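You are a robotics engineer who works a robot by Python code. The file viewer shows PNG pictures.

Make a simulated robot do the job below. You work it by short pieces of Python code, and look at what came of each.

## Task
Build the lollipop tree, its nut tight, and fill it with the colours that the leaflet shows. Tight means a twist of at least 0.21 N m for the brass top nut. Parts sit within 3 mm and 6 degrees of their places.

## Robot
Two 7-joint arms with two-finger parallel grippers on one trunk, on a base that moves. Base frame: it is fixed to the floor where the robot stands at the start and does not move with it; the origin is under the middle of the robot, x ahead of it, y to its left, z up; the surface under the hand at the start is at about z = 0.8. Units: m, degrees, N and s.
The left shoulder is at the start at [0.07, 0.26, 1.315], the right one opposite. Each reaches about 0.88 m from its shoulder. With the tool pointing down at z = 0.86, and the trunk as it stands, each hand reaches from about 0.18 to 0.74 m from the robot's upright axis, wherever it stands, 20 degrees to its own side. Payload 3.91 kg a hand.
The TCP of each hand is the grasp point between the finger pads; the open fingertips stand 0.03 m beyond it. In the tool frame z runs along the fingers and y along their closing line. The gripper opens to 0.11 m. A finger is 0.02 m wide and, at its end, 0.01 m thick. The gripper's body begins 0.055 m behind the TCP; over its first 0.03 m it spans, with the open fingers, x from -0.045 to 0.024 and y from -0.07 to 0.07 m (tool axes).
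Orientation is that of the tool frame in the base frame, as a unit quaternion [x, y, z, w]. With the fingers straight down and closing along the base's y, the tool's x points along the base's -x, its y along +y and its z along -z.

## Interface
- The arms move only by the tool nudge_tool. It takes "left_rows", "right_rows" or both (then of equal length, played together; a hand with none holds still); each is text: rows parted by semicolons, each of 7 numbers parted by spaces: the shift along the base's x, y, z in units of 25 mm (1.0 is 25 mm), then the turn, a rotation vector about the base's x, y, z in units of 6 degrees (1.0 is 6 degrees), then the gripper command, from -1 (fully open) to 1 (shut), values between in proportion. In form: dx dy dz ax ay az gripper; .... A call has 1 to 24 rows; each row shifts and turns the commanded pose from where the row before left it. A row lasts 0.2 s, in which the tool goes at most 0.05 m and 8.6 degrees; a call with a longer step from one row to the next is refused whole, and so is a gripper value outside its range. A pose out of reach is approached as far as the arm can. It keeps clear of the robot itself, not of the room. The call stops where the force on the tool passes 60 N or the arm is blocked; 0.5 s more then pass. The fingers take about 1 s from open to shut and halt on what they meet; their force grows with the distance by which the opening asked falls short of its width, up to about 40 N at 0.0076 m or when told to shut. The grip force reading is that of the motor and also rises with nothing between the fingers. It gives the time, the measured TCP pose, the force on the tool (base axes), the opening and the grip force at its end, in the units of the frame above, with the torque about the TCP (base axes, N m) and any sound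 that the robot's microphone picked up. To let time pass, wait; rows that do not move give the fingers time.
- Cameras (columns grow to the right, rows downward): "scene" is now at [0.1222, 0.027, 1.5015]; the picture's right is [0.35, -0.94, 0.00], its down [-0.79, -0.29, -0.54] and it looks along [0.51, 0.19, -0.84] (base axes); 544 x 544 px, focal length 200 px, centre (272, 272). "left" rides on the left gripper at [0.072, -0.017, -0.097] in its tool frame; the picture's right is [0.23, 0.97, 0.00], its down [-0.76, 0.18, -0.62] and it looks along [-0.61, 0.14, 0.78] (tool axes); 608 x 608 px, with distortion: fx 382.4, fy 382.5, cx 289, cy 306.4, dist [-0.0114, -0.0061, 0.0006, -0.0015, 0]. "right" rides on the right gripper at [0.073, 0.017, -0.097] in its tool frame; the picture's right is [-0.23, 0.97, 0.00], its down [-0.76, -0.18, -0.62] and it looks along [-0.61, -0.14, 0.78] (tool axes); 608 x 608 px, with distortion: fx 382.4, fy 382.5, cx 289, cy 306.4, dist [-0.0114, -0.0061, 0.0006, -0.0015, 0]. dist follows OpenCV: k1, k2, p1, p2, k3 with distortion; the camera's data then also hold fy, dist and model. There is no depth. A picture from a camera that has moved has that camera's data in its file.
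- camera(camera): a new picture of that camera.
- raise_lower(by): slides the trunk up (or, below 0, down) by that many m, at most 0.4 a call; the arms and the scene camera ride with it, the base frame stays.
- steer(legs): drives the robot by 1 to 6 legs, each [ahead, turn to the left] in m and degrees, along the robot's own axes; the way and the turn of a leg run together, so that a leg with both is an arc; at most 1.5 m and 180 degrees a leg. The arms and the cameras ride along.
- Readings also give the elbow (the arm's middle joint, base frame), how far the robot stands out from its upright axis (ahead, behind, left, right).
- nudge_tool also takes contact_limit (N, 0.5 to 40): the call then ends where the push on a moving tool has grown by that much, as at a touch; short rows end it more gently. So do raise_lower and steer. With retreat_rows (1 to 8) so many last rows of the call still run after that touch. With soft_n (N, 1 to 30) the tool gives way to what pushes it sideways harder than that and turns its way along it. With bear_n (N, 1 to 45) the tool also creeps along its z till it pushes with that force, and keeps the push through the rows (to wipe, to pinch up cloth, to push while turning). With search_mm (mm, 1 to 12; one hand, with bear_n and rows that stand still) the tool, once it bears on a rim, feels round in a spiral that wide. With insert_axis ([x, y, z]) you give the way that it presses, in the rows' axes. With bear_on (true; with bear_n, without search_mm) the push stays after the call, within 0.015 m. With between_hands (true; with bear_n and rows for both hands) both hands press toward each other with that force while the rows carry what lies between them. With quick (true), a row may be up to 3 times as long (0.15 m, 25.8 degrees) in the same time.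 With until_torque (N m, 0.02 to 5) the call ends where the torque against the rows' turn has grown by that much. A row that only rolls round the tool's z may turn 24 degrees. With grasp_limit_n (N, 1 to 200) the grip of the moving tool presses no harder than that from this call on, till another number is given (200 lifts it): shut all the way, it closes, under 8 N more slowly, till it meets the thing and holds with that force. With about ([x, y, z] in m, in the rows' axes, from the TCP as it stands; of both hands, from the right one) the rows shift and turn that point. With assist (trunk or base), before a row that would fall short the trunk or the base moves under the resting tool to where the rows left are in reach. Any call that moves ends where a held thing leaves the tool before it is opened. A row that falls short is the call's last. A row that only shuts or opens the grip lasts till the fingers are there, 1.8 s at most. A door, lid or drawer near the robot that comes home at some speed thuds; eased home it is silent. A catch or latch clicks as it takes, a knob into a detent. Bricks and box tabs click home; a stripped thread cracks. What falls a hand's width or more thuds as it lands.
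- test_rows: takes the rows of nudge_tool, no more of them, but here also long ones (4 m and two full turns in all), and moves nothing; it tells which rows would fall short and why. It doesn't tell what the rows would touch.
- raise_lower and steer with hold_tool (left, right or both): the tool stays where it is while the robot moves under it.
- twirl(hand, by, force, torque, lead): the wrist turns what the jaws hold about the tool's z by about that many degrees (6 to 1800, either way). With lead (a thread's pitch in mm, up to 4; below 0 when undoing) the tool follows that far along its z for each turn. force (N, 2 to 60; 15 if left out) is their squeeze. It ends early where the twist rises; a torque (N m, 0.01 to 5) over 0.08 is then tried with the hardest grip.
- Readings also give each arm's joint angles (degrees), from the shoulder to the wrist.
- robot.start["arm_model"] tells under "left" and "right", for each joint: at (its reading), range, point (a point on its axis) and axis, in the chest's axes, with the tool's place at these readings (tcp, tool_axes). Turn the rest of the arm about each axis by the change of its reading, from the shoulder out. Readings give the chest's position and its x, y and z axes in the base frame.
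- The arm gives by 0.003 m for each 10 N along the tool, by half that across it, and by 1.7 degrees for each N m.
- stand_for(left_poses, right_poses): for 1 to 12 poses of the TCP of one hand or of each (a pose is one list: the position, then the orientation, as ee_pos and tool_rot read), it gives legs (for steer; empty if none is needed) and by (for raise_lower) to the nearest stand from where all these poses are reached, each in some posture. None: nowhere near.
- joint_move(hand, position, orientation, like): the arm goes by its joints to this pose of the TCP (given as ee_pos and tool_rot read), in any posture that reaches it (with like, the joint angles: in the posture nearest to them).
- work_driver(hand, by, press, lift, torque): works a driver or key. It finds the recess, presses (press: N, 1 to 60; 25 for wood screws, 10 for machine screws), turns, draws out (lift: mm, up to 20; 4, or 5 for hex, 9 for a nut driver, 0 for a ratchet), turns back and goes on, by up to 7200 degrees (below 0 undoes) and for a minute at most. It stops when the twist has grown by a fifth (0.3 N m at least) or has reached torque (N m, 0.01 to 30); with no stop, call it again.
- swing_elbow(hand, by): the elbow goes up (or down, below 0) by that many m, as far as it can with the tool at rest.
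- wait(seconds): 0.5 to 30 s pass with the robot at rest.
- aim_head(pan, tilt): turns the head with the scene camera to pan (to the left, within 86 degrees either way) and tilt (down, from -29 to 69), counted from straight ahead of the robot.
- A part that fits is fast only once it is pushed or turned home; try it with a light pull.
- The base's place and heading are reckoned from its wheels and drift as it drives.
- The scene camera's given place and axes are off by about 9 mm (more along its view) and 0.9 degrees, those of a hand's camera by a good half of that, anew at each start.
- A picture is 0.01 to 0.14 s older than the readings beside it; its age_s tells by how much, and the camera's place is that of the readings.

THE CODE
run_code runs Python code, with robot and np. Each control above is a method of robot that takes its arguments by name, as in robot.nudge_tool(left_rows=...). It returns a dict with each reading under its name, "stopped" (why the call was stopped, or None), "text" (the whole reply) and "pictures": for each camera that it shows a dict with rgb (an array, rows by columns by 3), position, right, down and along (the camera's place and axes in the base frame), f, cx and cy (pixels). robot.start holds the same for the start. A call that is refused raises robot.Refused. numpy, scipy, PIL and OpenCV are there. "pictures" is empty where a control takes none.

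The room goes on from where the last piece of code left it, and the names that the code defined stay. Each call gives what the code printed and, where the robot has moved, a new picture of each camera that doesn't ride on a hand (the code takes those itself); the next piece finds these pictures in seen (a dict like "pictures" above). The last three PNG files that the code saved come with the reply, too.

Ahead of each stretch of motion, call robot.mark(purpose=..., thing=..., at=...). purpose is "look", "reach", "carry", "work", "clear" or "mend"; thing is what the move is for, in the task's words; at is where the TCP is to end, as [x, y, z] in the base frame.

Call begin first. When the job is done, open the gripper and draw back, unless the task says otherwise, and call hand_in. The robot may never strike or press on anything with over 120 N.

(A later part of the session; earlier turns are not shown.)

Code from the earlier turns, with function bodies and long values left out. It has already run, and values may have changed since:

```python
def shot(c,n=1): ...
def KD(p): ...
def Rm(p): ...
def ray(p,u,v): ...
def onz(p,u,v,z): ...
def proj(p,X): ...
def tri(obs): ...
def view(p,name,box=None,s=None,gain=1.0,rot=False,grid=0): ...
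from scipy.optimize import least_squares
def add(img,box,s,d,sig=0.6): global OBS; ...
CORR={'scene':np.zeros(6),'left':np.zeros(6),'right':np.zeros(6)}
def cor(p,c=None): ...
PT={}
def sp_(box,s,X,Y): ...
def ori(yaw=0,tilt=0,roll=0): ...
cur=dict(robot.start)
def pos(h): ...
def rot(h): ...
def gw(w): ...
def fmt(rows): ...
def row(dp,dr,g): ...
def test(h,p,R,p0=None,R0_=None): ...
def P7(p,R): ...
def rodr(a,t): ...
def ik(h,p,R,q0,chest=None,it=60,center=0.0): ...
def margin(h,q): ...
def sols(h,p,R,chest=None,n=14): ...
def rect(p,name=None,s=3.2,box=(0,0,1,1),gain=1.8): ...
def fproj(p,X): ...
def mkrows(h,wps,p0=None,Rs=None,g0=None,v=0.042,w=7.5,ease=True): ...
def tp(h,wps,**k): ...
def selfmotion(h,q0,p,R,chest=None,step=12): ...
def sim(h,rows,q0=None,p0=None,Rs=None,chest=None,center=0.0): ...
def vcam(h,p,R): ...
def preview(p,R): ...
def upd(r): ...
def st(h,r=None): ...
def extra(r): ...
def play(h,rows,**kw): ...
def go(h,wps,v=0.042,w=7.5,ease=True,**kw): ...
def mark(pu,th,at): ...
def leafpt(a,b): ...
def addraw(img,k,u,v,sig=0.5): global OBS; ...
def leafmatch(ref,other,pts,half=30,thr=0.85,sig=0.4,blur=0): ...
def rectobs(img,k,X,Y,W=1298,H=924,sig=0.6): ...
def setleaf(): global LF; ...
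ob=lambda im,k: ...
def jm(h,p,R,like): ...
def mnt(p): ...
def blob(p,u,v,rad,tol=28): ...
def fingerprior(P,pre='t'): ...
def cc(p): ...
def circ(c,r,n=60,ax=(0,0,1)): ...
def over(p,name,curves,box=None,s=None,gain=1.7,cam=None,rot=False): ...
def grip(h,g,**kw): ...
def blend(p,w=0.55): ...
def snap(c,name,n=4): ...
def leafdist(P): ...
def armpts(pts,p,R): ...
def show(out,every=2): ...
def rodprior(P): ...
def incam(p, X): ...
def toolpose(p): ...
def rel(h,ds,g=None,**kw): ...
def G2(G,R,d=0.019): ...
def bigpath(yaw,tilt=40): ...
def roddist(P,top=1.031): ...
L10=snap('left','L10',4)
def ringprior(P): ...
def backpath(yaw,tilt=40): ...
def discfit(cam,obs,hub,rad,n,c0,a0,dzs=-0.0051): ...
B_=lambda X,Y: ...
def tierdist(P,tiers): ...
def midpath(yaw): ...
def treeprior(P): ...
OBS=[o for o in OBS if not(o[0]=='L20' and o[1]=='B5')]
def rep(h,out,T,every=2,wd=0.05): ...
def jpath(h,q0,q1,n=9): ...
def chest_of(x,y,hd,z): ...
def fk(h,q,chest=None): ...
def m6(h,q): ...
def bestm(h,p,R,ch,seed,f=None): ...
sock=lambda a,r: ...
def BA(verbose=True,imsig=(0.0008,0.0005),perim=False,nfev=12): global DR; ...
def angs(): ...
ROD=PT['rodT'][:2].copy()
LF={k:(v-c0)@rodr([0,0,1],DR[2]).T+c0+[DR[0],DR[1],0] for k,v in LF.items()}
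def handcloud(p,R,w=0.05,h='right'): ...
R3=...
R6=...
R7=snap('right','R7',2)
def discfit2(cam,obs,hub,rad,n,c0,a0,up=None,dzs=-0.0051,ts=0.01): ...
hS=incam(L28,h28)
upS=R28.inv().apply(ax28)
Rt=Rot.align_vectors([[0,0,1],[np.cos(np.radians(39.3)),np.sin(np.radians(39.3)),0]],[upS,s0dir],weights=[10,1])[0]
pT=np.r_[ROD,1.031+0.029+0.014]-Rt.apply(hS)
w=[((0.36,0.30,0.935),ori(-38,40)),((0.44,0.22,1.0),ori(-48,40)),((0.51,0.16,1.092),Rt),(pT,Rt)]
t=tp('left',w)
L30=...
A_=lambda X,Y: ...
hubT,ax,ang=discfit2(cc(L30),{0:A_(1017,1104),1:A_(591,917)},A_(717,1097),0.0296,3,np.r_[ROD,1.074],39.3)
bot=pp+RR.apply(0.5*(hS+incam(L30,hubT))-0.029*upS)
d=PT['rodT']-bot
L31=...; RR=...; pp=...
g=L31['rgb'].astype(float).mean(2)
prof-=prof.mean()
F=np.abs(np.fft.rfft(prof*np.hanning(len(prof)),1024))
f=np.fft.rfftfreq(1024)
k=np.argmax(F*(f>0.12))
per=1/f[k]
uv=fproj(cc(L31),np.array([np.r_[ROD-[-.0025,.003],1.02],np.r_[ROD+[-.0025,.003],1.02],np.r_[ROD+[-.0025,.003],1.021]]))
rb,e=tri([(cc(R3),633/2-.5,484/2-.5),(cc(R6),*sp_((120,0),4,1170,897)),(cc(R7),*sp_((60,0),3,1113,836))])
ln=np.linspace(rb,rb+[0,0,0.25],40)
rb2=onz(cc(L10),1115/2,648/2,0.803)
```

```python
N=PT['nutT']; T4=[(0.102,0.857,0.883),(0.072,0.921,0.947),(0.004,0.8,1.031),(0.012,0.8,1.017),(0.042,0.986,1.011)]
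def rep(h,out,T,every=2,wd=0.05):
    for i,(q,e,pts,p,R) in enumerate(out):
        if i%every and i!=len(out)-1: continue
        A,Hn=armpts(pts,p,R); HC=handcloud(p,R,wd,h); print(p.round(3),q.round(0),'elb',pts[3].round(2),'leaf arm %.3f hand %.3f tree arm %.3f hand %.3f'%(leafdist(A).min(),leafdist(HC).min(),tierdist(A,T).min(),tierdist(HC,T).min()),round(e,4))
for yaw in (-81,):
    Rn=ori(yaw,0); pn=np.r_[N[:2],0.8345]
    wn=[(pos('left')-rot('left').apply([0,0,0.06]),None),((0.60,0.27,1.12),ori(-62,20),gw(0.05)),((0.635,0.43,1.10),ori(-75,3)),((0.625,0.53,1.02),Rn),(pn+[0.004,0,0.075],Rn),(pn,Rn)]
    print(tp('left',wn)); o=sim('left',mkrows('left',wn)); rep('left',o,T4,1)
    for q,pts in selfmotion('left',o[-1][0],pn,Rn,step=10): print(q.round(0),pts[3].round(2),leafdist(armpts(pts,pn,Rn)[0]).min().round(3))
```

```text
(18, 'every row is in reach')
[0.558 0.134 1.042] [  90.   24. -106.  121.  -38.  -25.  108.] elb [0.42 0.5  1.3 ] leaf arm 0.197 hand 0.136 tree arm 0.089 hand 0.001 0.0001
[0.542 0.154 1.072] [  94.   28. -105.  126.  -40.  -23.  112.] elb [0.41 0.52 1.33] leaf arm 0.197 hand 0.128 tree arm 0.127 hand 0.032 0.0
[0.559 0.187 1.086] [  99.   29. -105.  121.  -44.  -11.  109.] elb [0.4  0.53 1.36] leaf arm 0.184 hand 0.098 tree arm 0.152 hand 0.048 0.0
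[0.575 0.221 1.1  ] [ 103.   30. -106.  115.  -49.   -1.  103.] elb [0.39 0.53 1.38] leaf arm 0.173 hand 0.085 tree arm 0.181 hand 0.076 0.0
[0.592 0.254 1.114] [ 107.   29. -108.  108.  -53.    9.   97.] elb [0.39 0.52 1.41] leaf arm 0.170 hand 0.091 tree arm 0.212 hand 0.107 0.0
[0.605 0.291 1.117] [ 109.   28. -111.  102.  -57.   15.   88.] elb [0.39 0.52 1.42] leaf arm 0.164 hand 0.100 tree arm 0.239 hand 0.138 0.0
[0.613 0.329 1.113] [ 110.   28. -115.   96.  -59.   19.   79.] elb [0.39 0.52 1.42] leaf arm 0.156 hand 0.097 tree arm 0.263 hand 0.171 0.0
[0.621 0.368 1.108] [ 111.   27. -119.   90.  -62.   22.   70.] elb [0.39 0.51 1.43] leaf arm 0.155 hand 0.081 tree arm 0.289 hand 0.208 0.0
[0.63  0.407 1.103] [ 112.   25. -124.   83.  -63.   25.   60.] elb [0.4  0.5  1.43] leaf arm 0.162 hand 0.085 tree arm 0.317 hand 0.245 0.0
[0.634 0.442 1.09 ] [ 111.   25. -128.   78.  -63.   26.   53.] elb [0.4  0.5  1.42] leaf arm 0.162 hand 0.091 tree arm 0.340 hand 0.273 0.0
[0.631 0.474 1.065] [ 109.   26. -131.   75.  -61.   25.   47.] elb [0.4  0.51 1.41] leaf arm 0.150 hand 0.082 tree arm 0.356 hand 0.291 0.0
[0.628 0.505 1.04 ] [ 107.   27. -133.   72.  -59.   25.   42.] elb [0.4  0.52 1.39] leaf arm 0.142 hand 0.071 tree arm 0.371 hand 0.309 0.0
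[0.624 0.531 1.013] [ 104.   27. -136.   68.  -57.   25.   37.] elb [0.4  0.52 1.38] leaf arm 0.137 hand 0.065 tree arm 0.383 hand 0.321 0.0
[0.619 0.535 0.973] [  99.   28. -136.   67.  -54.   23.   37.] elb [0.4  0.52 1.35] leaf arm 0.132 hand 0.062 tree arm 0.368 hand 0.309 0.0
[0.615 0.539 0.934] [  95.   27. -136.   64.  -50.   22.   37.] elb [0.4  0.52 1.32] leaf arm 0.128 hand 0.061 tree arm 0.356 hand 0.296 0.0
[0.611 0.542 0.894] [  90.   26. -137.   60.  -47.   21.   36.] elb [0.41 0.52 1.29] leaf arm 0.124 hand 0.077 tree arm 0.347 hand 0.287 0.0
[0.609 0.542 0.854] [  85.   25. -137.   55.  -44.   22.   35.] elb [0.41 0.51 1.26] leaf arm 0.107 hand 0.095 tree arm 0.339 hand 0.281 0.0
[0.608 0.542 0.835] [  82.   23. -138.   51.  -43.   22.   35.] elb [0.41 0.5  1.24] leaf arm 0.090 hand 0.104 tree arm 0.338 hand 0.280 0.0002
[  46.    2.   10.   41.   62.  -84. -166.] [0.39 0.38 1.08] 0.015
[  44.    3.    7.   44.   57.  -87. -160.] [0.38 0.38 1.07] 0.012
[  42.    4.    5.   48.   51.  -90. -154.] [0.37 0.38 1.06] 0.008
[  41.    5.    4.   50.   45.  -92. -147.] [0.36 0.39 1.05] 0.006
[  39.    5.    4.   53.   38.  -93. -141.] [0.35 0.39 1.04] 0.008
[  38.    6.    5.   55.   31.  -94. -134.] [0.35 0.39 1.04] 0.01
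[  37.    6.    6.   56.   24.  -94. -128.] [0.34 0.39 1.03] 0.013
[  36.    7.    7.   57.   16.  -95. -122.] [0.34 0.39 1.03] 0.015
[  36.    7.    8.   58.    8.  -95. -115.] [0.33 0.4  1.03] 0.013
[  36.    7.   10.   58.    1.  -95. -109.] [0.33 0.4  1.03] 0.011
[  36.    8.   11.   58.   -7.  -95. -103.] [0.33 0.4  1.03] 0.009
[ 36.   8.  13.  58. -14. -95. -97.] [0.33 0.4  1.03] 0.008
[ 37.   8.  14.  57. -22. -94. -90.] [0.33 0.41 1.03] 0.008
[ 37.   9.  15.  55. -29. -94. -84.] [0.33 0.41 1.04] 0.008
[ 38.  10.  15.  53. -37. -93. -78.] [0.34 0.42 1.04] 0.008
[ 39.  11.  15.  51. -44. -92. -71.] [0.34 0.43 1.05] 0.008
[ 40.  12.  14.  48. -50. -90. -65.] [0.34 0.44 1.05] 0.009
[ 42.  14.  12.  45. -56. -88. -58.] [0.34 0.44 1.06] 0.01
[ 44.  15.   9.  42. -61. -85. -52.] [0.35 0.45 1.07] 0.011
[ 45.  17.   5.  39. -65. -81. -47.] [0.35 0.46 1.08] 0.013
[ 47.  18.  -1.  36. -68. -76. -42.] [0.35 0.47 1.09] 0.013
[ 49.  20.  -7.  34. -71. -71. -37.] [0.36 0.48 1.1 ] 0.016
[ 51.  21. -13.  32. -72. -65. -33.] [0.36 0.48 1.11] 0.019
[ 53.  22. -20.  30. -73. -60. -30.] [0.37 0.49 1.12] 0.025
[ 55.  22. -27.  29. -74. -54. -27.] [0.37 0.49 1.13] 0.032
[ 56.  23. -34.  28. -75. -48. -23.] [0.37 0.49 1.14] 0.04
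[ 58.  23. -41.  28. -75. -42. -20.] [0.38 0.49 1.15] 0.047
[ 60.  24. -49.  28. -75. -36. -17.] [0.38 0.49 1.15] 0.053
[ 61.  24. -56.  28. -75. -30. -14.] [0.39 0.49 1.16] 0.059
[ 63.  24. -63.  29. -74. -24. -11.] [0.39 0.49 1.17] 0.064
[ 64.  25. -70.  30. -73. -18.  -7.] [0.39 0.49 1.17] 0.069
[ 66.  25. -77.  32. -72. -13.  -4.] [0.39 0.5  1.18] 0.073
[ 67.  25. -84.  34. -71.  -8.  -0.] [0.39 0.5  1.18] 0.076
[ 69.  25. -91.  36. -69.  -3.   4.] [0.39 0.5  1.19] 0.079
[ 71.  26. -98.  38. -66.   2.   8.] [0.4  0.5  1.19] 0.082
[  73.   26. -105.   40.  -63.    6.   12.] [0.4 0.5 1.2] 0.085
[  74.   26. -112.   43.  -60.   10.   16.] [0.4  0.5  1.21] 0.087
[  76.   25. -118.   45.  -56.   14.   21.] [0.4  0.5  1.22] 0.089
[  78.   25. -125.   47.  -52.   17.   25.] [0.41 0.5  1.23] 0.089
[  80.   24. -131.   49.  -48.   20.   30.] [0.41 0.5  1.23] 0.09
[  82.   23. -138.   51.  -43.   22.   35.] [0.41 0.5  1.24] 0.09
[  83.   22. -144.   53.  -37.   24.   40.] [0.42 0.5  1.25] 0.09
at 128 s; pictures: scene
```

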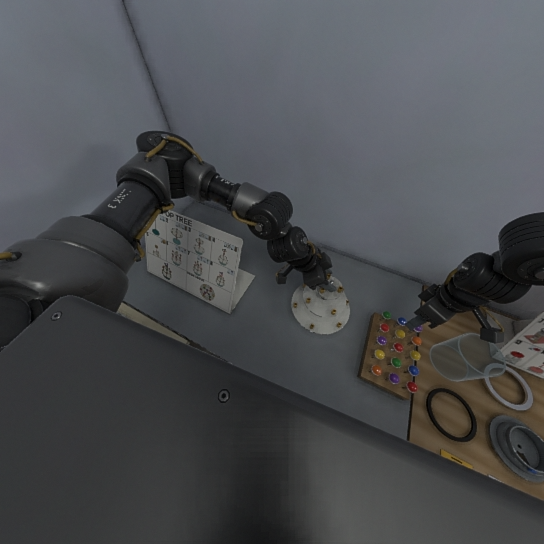

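```python
mark('clear','top tier',wn[0][0]); grip('left',gw(0.06))
wn[0]=(pos('left')-rot('left').apply([0,0,0.06]),None)
mark('reach','brass top nut',pn); go('left',wn[:-1])
L32=snap('left','L32',4); view(L32,'a.png',(0,0,608,400),2,1.8,grid=20); uv=fproj(cc(L32),N)[0]; print(uv); b=(int(uv[0])-50,int(uv[1])-50,int(uv[0])+50,int(uv[1])+50)
over(L32,'b.png',[circ(N,.0105),circ(N-[0,0,.004],.0135)],b,10,gain=1.8)
```

```text
left t 129.2 p [0.5659 0.1232 1.0268] z [ 0.402 -0.508 -0.762] y [ 0.779  0.627 -0.007] F [-0.3, 0.2, 0.3] T [0.02, 0.02, 0.01] w 0.0603 ff 0.1 q [87.6, 21.8, -106.1, 117.6, -36.6, -25.5, 106.2] elb [0.43, 0.4893, 1.2906] STOP: None
  >> left joints allow a turn about the tool's z of: [290.0, -70.0]
left t 133.0 p [0.6104 0.5433 0.9097] z [ 0.001  0.004 -1.   ] y [0.988 0.157 0.002] F [0.2, 0.1, -0.2] T [0.01, 0.0, 0.03] w 0.0499 ff 0.1 q [88.2, 29.1, -125.2, 59.4, -57.2, 15.7, 29.4] elb [0.397, 0.529, 1.2874] STOP: None
  >> left joints allow a turn about the tool's z of: [210.0, -160.0]
[298.1466 195.4596]
at 133 s; pictures: scene, a.png, b.png
```

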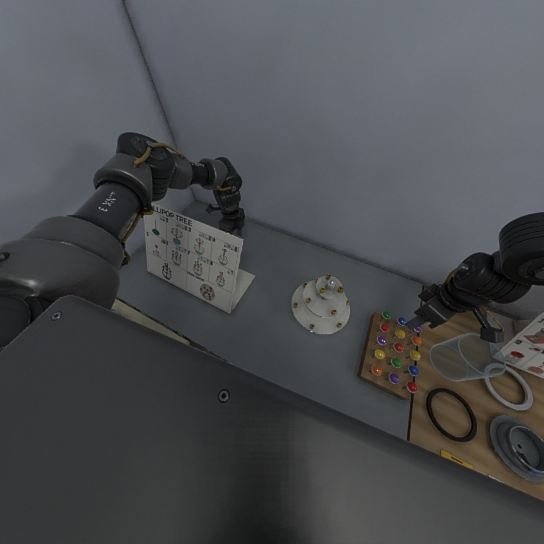

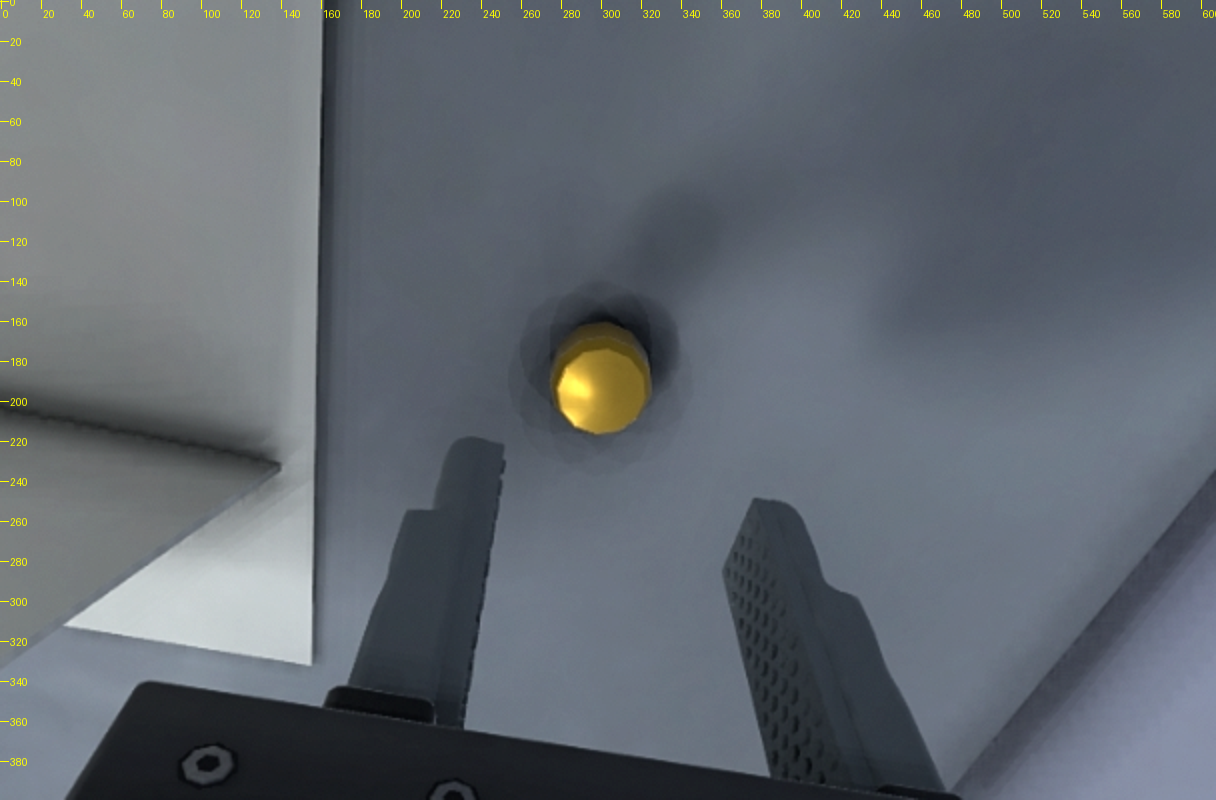

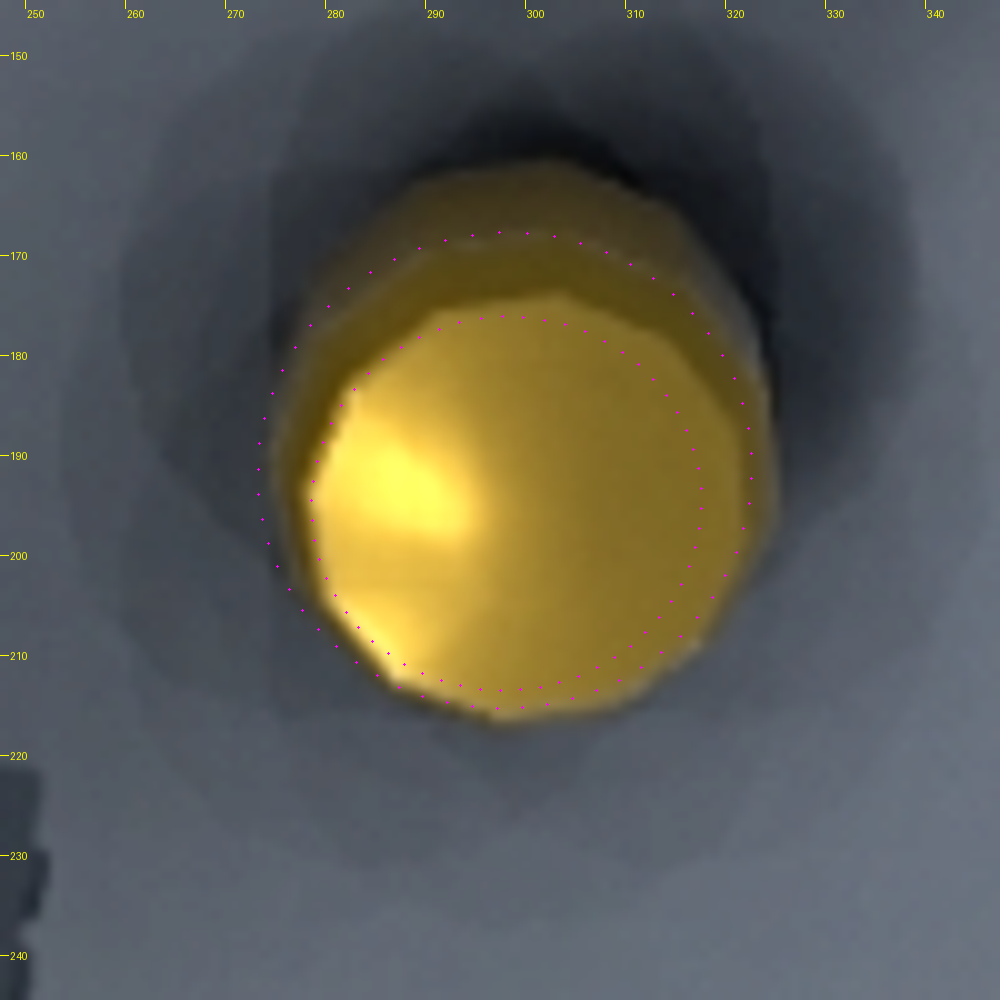

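```python
addraw('L32','nutT',300.0,195.3,0.5); add('L32',(0,0),2,{'foot':(312,665)},0.6); OBS=[o for o in OBS if not(o[0]=='R3' and o[1]=='nutT')]
BA(['nutT']); N=PT['nutT']
V=np.array([onz(cc(L32),u,v,N[2]) for u,v in [(278.2,193.8),(282.3,183.2),(291,175.7),(303,173.8),(314,178),(321,187),(317,209),(309,214.8),(297,216.6),(286.7,212.7)]])-N
an=np.degrees(np.arctan2(V[:,1],V[:,0])); va=np.degrees(np.angle(np.exp(12j*np.radians(an)).mean()))/12; print((an%30).round(0),va,np.hypot(V[:,0],V[:,1]).round(4))
ya=min([va+15+30*k-90 for k in range(-3,4)],key=lambda y:abs(y+81)); print('yaw',ya)
pp,RR=toolpose(L32); Rn=ori(ya,0); pn=np.r_[N[:2],0.8345]; print(pp,pos('left'))
r=play('left',mkrows('left',[(pn+[0,0,0.035],Rn,gw(0.042))],p0=pp,v=0.022))
r=rel('left',[(0,0,-0.018),(0,0,-0.017)],contact_limit=5)
L33=snap('left','L33',4); over(L33,'a.png',[circ(N,.0115)],(220,170,400,330),6,gain=2); print(incam(L33,N))
```

```text
scene [ 1.26 -0.06 -0.6 ] [  1.2  -2.7 -12.4] sd [0.13 0.12 0.07] [1.7 1.8 0.9]
left [-0.66 -0.24  0.04] [ -7.6  -2.  -12.7] sd [0.05 0.05 0.04] [0.3 0.5 0.4]
right [ 0.32  0.06 -0.22] [ 1.   3.7 -1.6] sd [0.07 0.07 0.06] [0.4 0.5 0.5]
drift [0.3 0.8] 0.07 rms 0.24 [('L30', 'M3', array([-1.1, -0.7])), ('L6', 'm1', array([1.2, 0.7])), ('R0', 'blkFL', array([1.5, 0.5])), ('R0', 'rodB', array([-1.2, -0.9]))]
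nutT [0.6084 0.5427 0.819 ] [0.4 0.6 0.7]
[18. 17. 16. 15. 15. 15. 12. 17. 15. 17.] -14.26850232282135 [0.0117 0.0115 0.0117 0.0117 0.0119 0.012  0.0124 0.0125 0.0125 0.0124]
yaw -89.26850232282135
[0.6108 0.543  0.9099] [0.6104 0.5433 0.9097]
left t 134.1 p [0.6097 0.5423 0.8701] z [-0.001  0.001 -1.   ] y [ 1.     0.011 -0.001] F [-0.3, 0.2, 0.4] T [-0.02, -0.02, -0.04] w 0.0416 ff 0.1 q [83.9, 26.7, -127.5, 54.5, -52.7, 17.3, 21.0] elb [0.4051, 0.5167, 1.2605] STOP: None
  >> left joints allow a turn about the tool's z of: [200.0, -180.0]
left t 136.0 p [0.6089 0.5424 0.8345] z [-0.001  0.001 -1.   ] y [ 1.     0.014 -0.001] F [-0.1, 0.5, -0.6] T [0.02, 0.02, 0.01] w 0.0416 ff 0.0 q [79.1, 24.3, -128.1, 47.8, -50.0, 18.7, 19.5] elb [0.4087, 0.5059, 1.2312] STOP: None
  >> left joints allow a turn about the tool's z of: [200.0, -360.0]
[ 0.0002 -0.0002  0.0151]
at 136 s; pictures: scene, a.png
```

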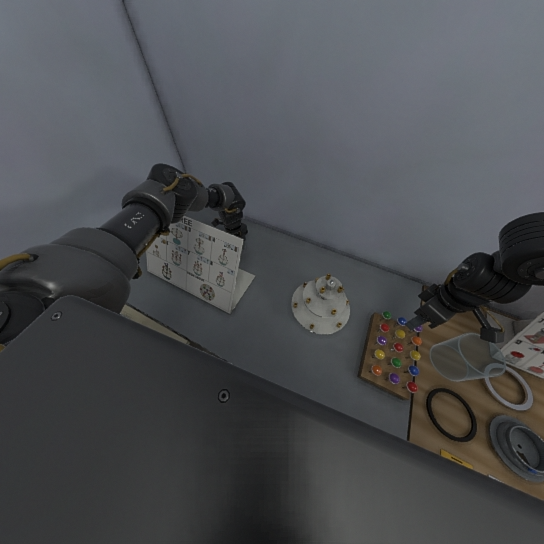

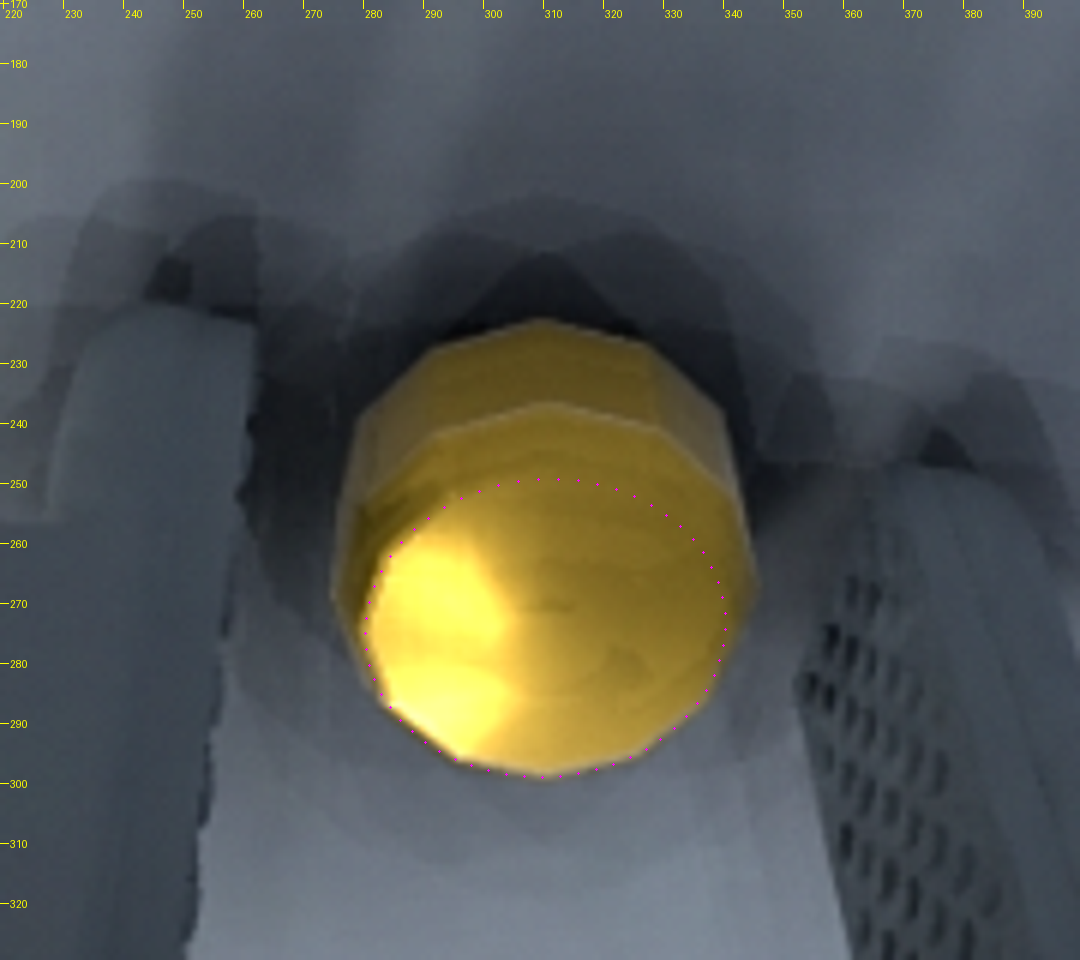

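```python
grip('left',1,grasp_limit_n=20)
Rt=ori(-60,0); pT=np.r_[ROD,1.031+0.0345+0.014]
w=[(pn+[0.004,0,0.08],Rn),((0.625,0.50,1.02),Rn),((0.625,0.38,1.10),ori(-80,0)),((0.585,0.19,1.105),ori(-65,0)),(pT,Rt)]
t=tp('left',w); print(t); o=sim('left',mkrows('left',w+[(pT-[0,0,0.03],Rt)])); rep('left',o,T4,2,0.027)
if 'every' in t[1] and 0.022<cur['left_grip_width']<0.03 and min(leafdist(armpts(x[2],x[3],x[4])[0]).min() for x in o)>0.085:
    mark('carry','brass top nut',pT-[0,0,0.017]); go('left',w)
    L34=snap('left','L34',4); view(L34,'a.png',(120,30,480,330),4,1.7,grid=10)
```

```text
left t 137.2 p [0.6092 0.5426 0.8345] z [-0.003  0.003 -1.   ] y [ 1.     0.014 -0.003] F [-0.2, 0.6, 0.6] T [0.0, 0.02, 0.01] w 0.0271 ff 17.9 q [79.1, 24.1, -128.2, 47.5, -50.1, 19.0, 19.4] elb [0.4062, 0.4993, 1.2257] STOP: None
  >> left joints allow a turn about the tool's z of: [200.0, -360.0]
(16, 'every row is in reach')
[0.61  0.543 0.855] [  82.   26. -128.   51.  -52.   18.   20.] elb [0.41 0.51 1.25] leaf arm 0.107 hand 0.092 tree arm 0.340 hand 0.291 0.0001
[0.615 0.534 0.935] [  91.   29. -126.   62.  -59.   17.   23.] elb [0.4  0.53 1.31] leaf arm 0.127 hand 0.055 tree arm 0.352 hand 0.301 0.0
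[0.624 0.504 1.01 ] [ 100.   29. -123.   70.  -66.   17.   28.] elb [0.4  0.53 1.36] leaf arm 0.132 hand 0.056 tree arm 0.357 hand 0.304 0.0
[0.625 0.441 1.059] [ 104.   27. -118.   78.  -72.   16.   42.] elb [0.4  0.51 1.39] leaf arm 0.138 hand 0.070 tree arm 0.322 hand 0.263 0.0
[0.623 0.372 1.1  ] [ 107.   22. -112.   84.  -76.   17.   57.] elb [0.42 0.49 1.41] leaf arm 0.155 hand 0.087 tree arm 0.280 hand 0.221 0.0
[0.606 0.292 1.102] [ 106.   17. -107.   91.  -77.   15.   76.] elb [0.44 0.45 1.41] leaf arm 0.172 hand 0.116 tree arm 0.220 hand 0.143 0.0
[0.59  0.212 1.104] [ 105.    9. -102.   95.  -79.   14.   94.] elb [0.46 0.41 1.41] leaf arm 0.220 hand 0.151 tree arm 0.177 hand 0.078 0.0
[0.57  0.135 1.088] [ 103.   -0. -100.   95.  -79.   12.  108.] elb [0.48 0.35 1.39] leaf arm 0.274 hand 0.199 tree arm 0.130 hand 0.029 0.0
[0.563 0.105 1.049] [  99.   -4. -102.   93.  -77.    8.  112.] elb [0.48 0.32 1.36] leaf arm 0.290 hand 0.206 tree arm 0.088 hand 0.003 0.0001
left t 140.9 p [0.5619 0.1048 1.0798] z [ 0.006 -0.001 -1.   ] y [0.866 0.5   0.005] F [-0.4, -0.6, -1.1] T [0.05, -0.04, -0.01] w 0.0271 ff 17.5 q [107.9, -5.4, -109.0, 96.1, -67.3, 15.2, 116.6] elb [0.4717, 0.3147, 1.4231] STOP: None
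  >> left joints allow a turn about the tool's z of: [250.0, -60.0]
at 141 s; pictures: scene, a.png
```

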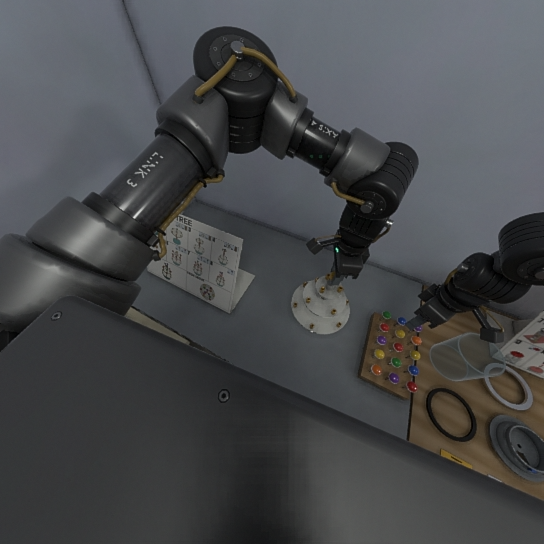

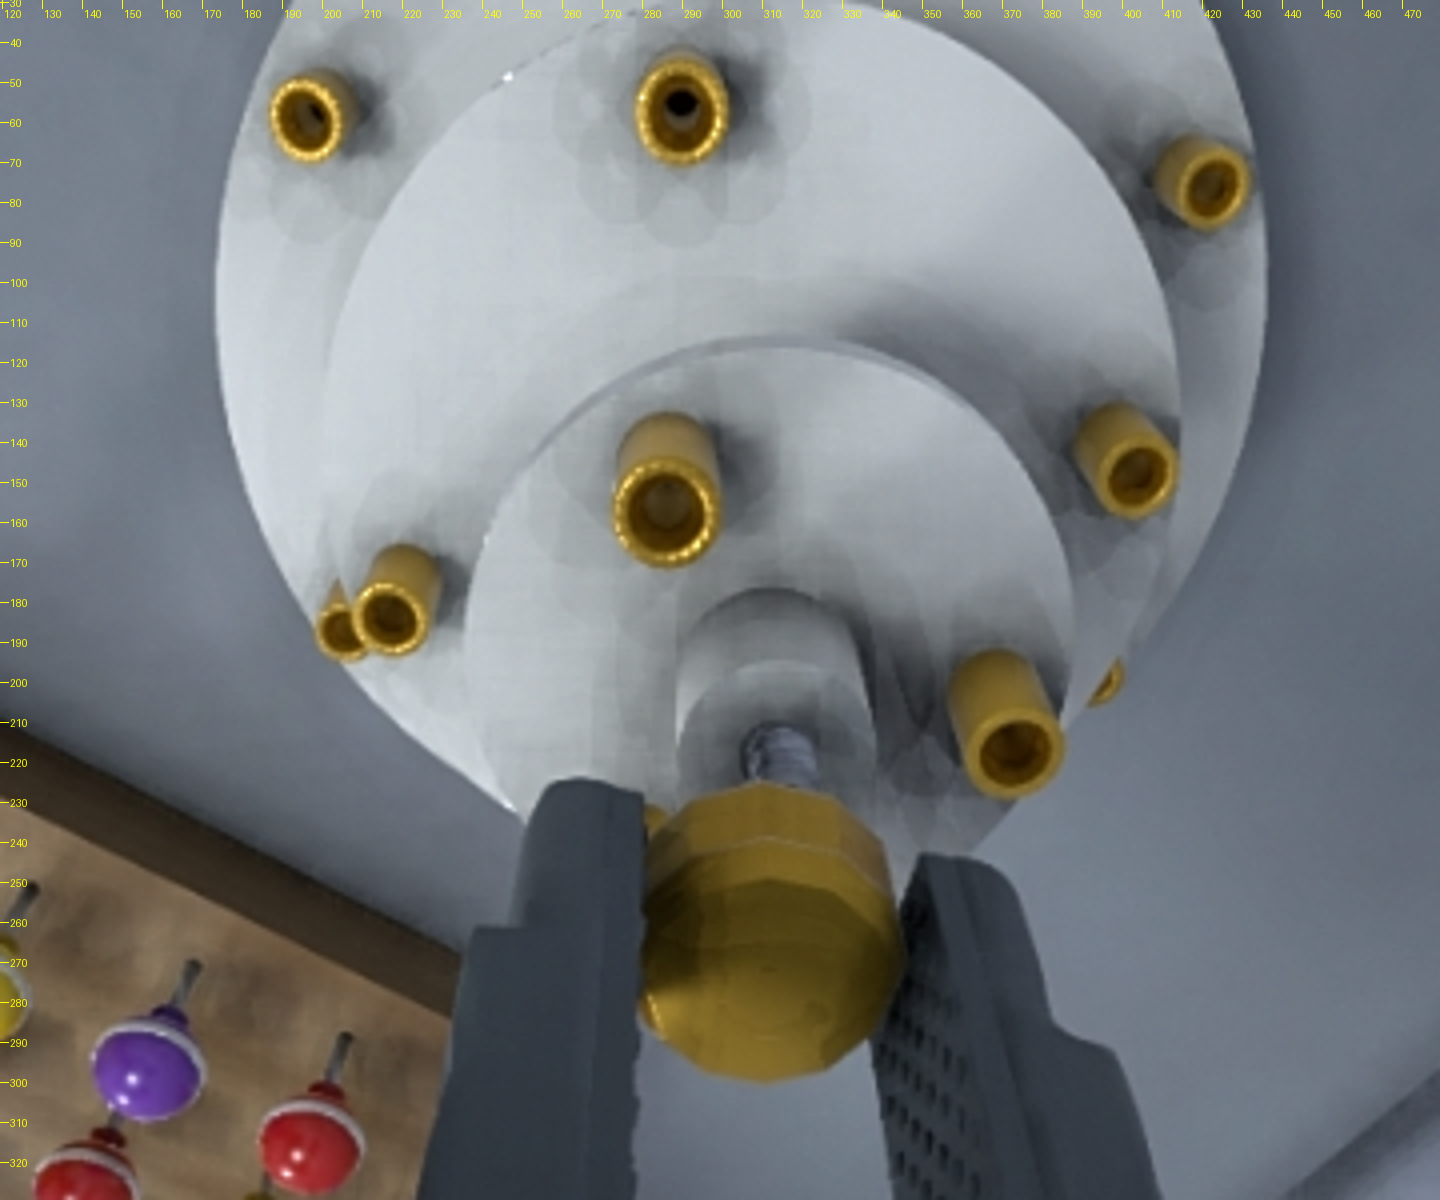

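```python
add('L34',(120,30),4,{'B3':(306,119),'B1':(1213,186),'M1':(682,112),'M0':(1137,474),'M2':(392,619),'S1':(666,511),'S0':(1014,751)},0.4)
add('L34',(120,30),4,{'l20':(148,1066),'l30':(311,1139)},0.7)
for i in range(3): PT['S%d'%i]=np.r_[sock(39+120*i,0.0296),1.011]
addraw('L33','nutT',310.0,274.6,0.5)
BA(['rodT','S0','nutT'],perim=False); angs()
nt=incam(L33,PT['nutT']); print('nut in tool',nt); nt=nt+[-0.0003,0,0]
pp,RR=toolpose(L34); upN=toolpose(L33)[1].inv().apply([0,0,1]); print(upN)
Rg=ori(-60,0); dr=(Rg*RR.inv()).as_rotvec(); bot=pp+Rg.apply(nt-0.019*upN); d=PT['rodT']-bot; print(pp,'d',d,np.degrees(dr))
if np.hypot(*d[:2])<0.004:
    mark('carry','brass top nut',pos('left')+d)
    r=play('left',[row([d[0],d[1],-0.005],dr,1)]+[row([0,0,z],np.zeros(3),1) for z in(-0.006,-0.008,-0.008)],contact_limit=4)
    L35=snap('left','L35',3); view(L35,'a.png',(120,30,480,330),4,1.7,grid=10); pp,RR=toolpose(L35); print('nut bottom',pp+RR.apply(nt-0.019*upN))
```

```text
scene [ 1.25 -0.06 -0.61] [  1.2  -3.  -12.5] sd [0.13 0.12 0.07] [1.7 1.8 0.9]
left [-0.67 -0.25  0.03] [ -7.7  -1.7 -12.7] sd [0.05 0.05 0.04] [0.3 0.5 0.3]
right [ 0.32  0.08 -0.22] [ 0.9  4.1 -1.5] sd [0.07 0.06 0.06] [0.4 0.5 0.5]
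drift [0.2 1.1] 0.08 rms 0.24 [('L30', 'M3', array([-1. , -0.7])), ('L6', 'm1', array([1.2, 0.7])), ('R0', 'blkFL', array([1.5, 0.5])), ('R0', 'rodB', array([-1.2, -0.9]))]
rodT [0.5633 0.1061 1.0312] [0.4 0.3 0.5]
S0 [0.5866 0.1249 1.012 ] [0.5 0.4 0.9]
nutT [0.6083 0.5427 0.8194] [0.4 0.5 0.6]
{'B0': 9.4, 'B1': 69.5, 'B2': 129.4, 'B3': 189.5, 'B4': 249.8, 'B5': 309.5, 'M0': 54.0, 'M1': 144.2, 'M2': 234.2, 'M3': 324.1, 'S0': 38.9, 'S1': 159.0}
nut in tool [ 0.0003 -0.0005  0.0148]
[ 0.0007 -0.0011 -1.    ]
[0.5606 0.104  1.0806] d [ 0.003   0.0024 -0.0155] [0.2183 0.3466 0.0463]
left t 142.4 p [0.5653 0.1068 1.0649] z [-0.003  0.002 -1.   ] y [ 0.867  0.498 -0.002] F [-0.3, 0.1, -0.9] T [-0.01, 0.01, 0.05] w 0.0271 ff 17.3 q [106.1, -5.8, -110.2, 94.6, -67.1, 14.3, 115.2] elb [0.4762, 0.3138, 1.4096] STOP: stopped in row 4 (left hand): the force on the tool changed by as much as was asked; the commanded pose now lies on the row's line, as far along as the tool got
  >> left joints allow a turn about the tool's z of: [240.0, -60.0] | stopped in row 4 (left hand): the force on the tool changed by as much as was asked; the commanded pose now lies on the row's line, as far along as the tool got
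nut bottom [0.5647 0.1066 1.0313]
at 142 s; pictures: scene, a.png
```

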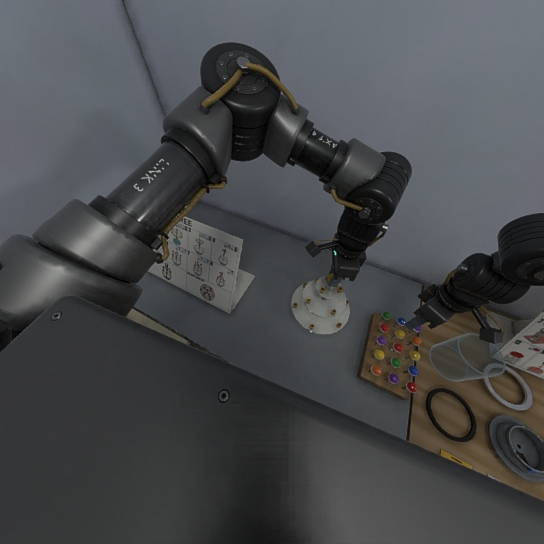

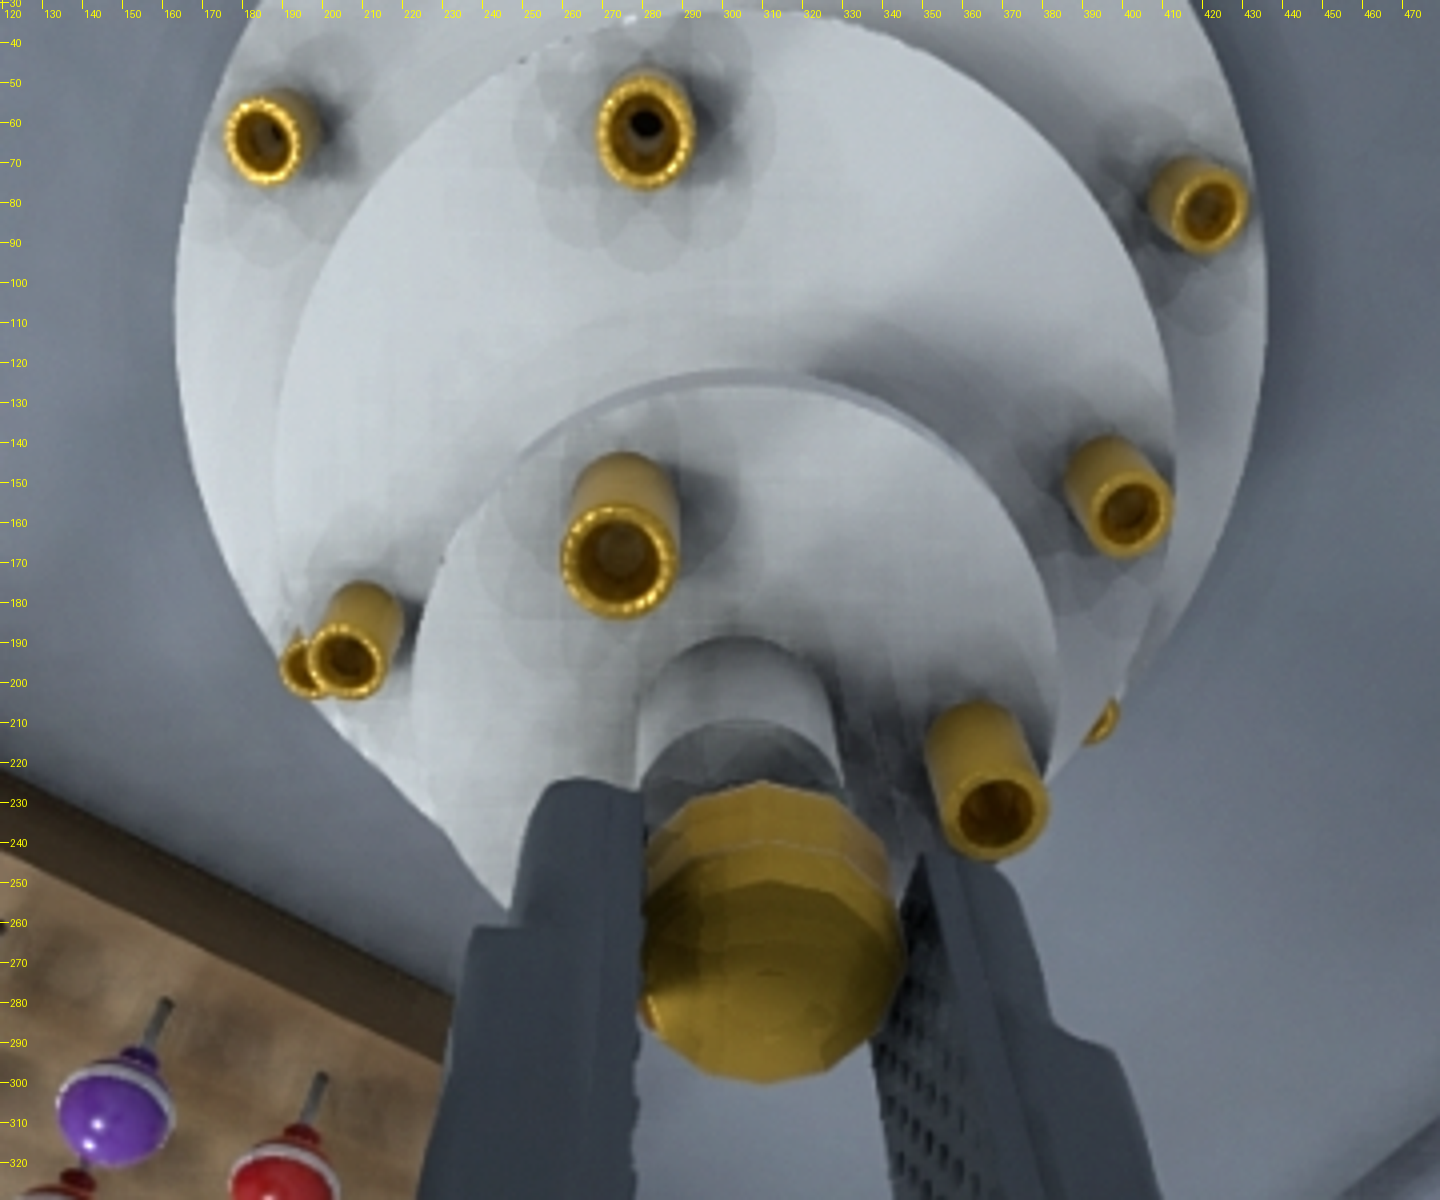

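```python
def pnp(p,d,box=(0,0),s=1,sig=0.4,prior=(0.0008,0.0007),raw=False):
    X=np.array([PT[k] for k in d]); uv=np.array([v if raw else sp_(box,s,*v) for v in d.values()])
    f=lambda x:np.r_[((fproj(cor(p,CORR[p['name']]+x),X)-uv)/sig).ravel(),x[:3]/prior[0],x[3:]/prior[1]]
    r=least_squares(f,np.zeros(6),x_scale=1e-3,loss='soft_l1',f_scale=2); p['own']=r.x
    print('pnp shift',(Rm(p)@r.x[3:]*1e3).round(1),'res',{k:(e*sig).round(1).tolist() for k,e in zip(d,r.fun[:-6].reshape(-1,2)) if np.hypot(*e*sig)>0.8},'n',len(d))
pnp(L35,{'B3':(263,141),'B1':(1210,209),'M1':(645,136),'M0':(1131,514),'M2':(347,661),'S1':(618,561),'S0':(996,812)},(120,30),4)
pp,RR=toolpose(L35); bot=pp+RR.apply(nt-0.019*upN); print(pp,bot,PT['rodT']-bot)
```

```text
pnp shift [-0.5  0.2 -0.2] res {} n 7
[0.5646 0.1069 1.0649] [0.5642 0.1068 1.031 ] [-0.0009 -0.0006  0.0002]
at 142 s; pictures: none, as the robot has not moved
```

```python
mark('work','brass top nut',pos('left')+[-0.0009,-0.0006,-0.003])
r=rel('left',[(-0.0009,-0.0006,0.0003),(0,0,-0.002),(0,0,-0.003),(0,0,-0.004),(0,0,-0.004)],contact_limit=5)
L36=snap('left','L36',3); view(L36,'a.png',(120,30,480,330),4,1.7,grid=10); pp,RR=toolpose(L36); print('nut bottom',pp+RR.apply(nt-0.019*upN))
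```

```text
left t 144.1 p [0.5643 0.1061 1.0549] z [ 0.001  0.002 -1.   ] y [0.866 0.5   0.002] F [0.1, -0.4, -0.3] T [-0.02, 0.05, -0.02] w 0.0271 ff 17.5 q [105.0, -6.0, -110.6, 94.5, -66.9, 13.2, 115.3] elb [0.4783, 0.3142, 1.4012] STOP: stopped in row 5 (left hand): the force on the tool changed by as much as was asked; the commanded pose now lies on the row's line, as far along as the tool got
  >> left joints allow a turn about the tool's z of: [240.0, -60.0] | stopped in row 5 (left hand): the force on the tool changed by as much as was asked; the commanded pose now lies on the row's line, as far along as the tool got
nut bottom [0.5637 0.106  1.0217]
at 144 s; pictures: scene, a.png
```

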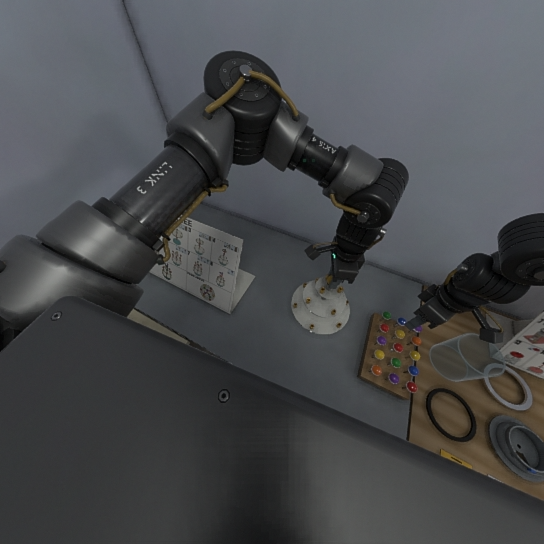

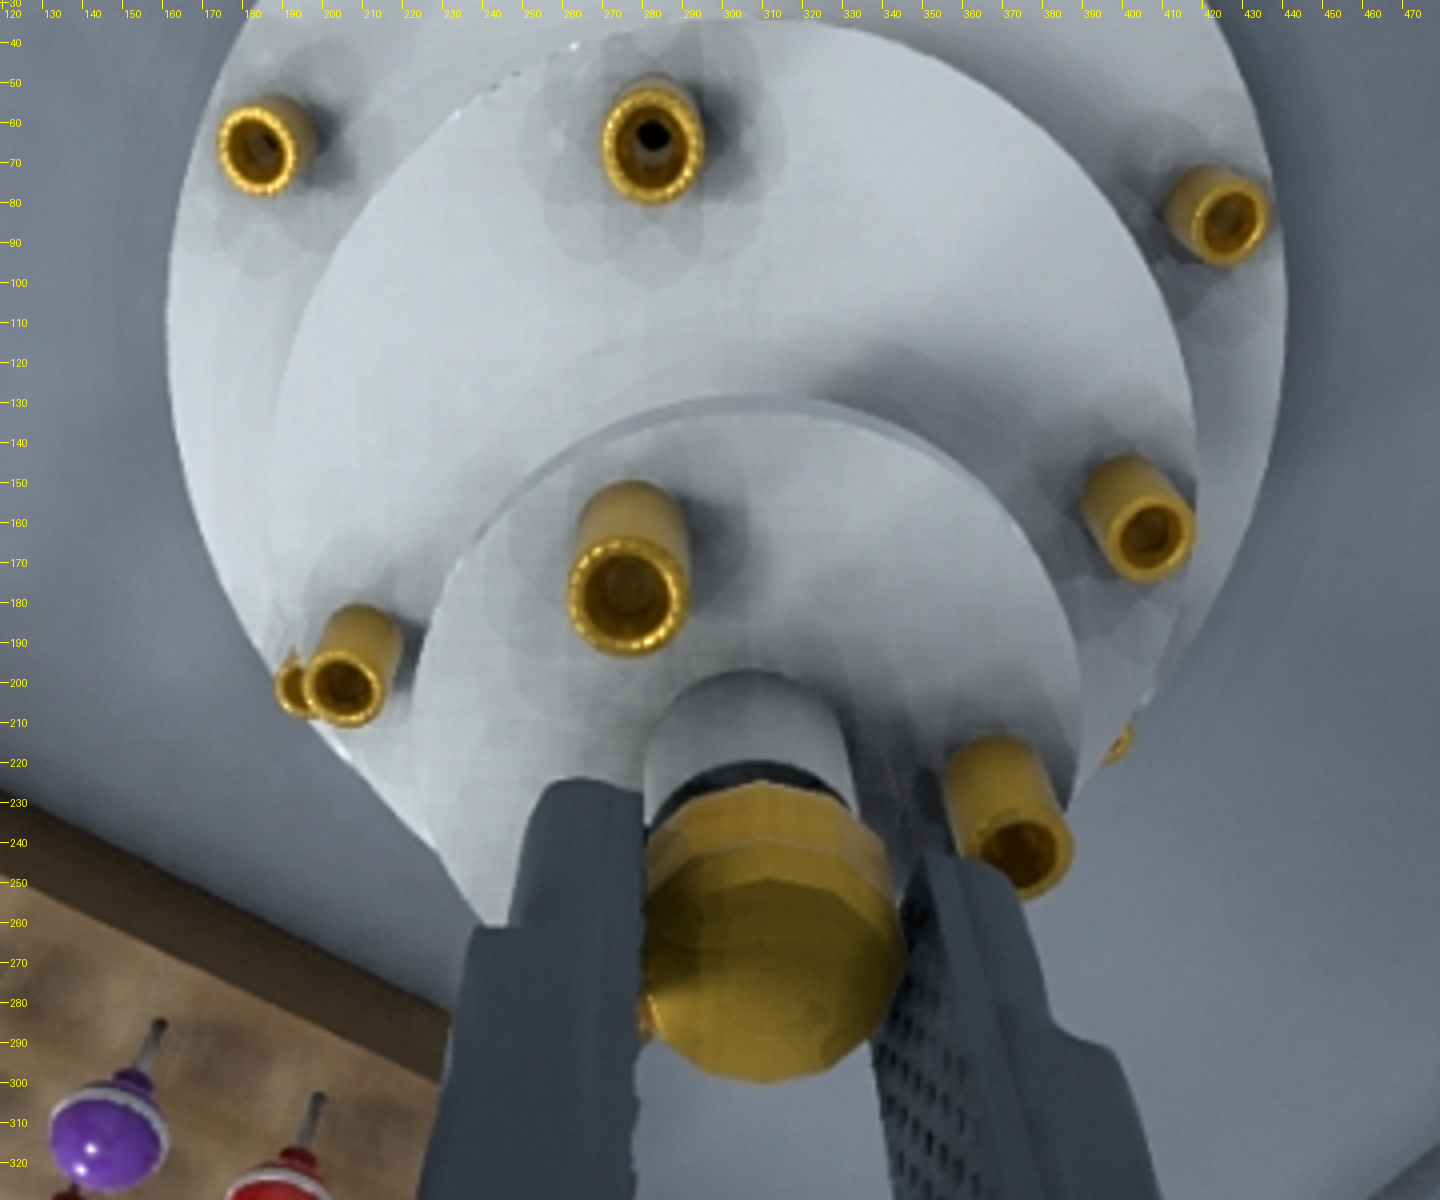

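```python
mark('work','brass top nut',pos('left')-[0,0,0.0025])
r=upd(robot.twirl(hand='left',by=720,force=15,lead=1.25)); st('left'); extra(r)
L37=snap('left','L37',3); view(L37,'a.png',(120,30,480,330),4,1.7,grid=10)
```

```text
left t 185.5 p [0.5641 0.1058 1.052 ] z [ 0.003  0.005 -1.   ] y [-0.869 -0.495 -0.005] F [0.2, 0.5, 0.1] T [-0.03, 0.03, 0.01] w 0.0421 ff 0.0 q [102.1, -5.5, -106.9, 93.6, -71.7, 10.8, -66.4] elb [0.4811, 0.3162, 1.388] STOP: None
  >> fingers rolled: 720.0 | strokes: 5
at 186 s; pictures: scene, a.png
```

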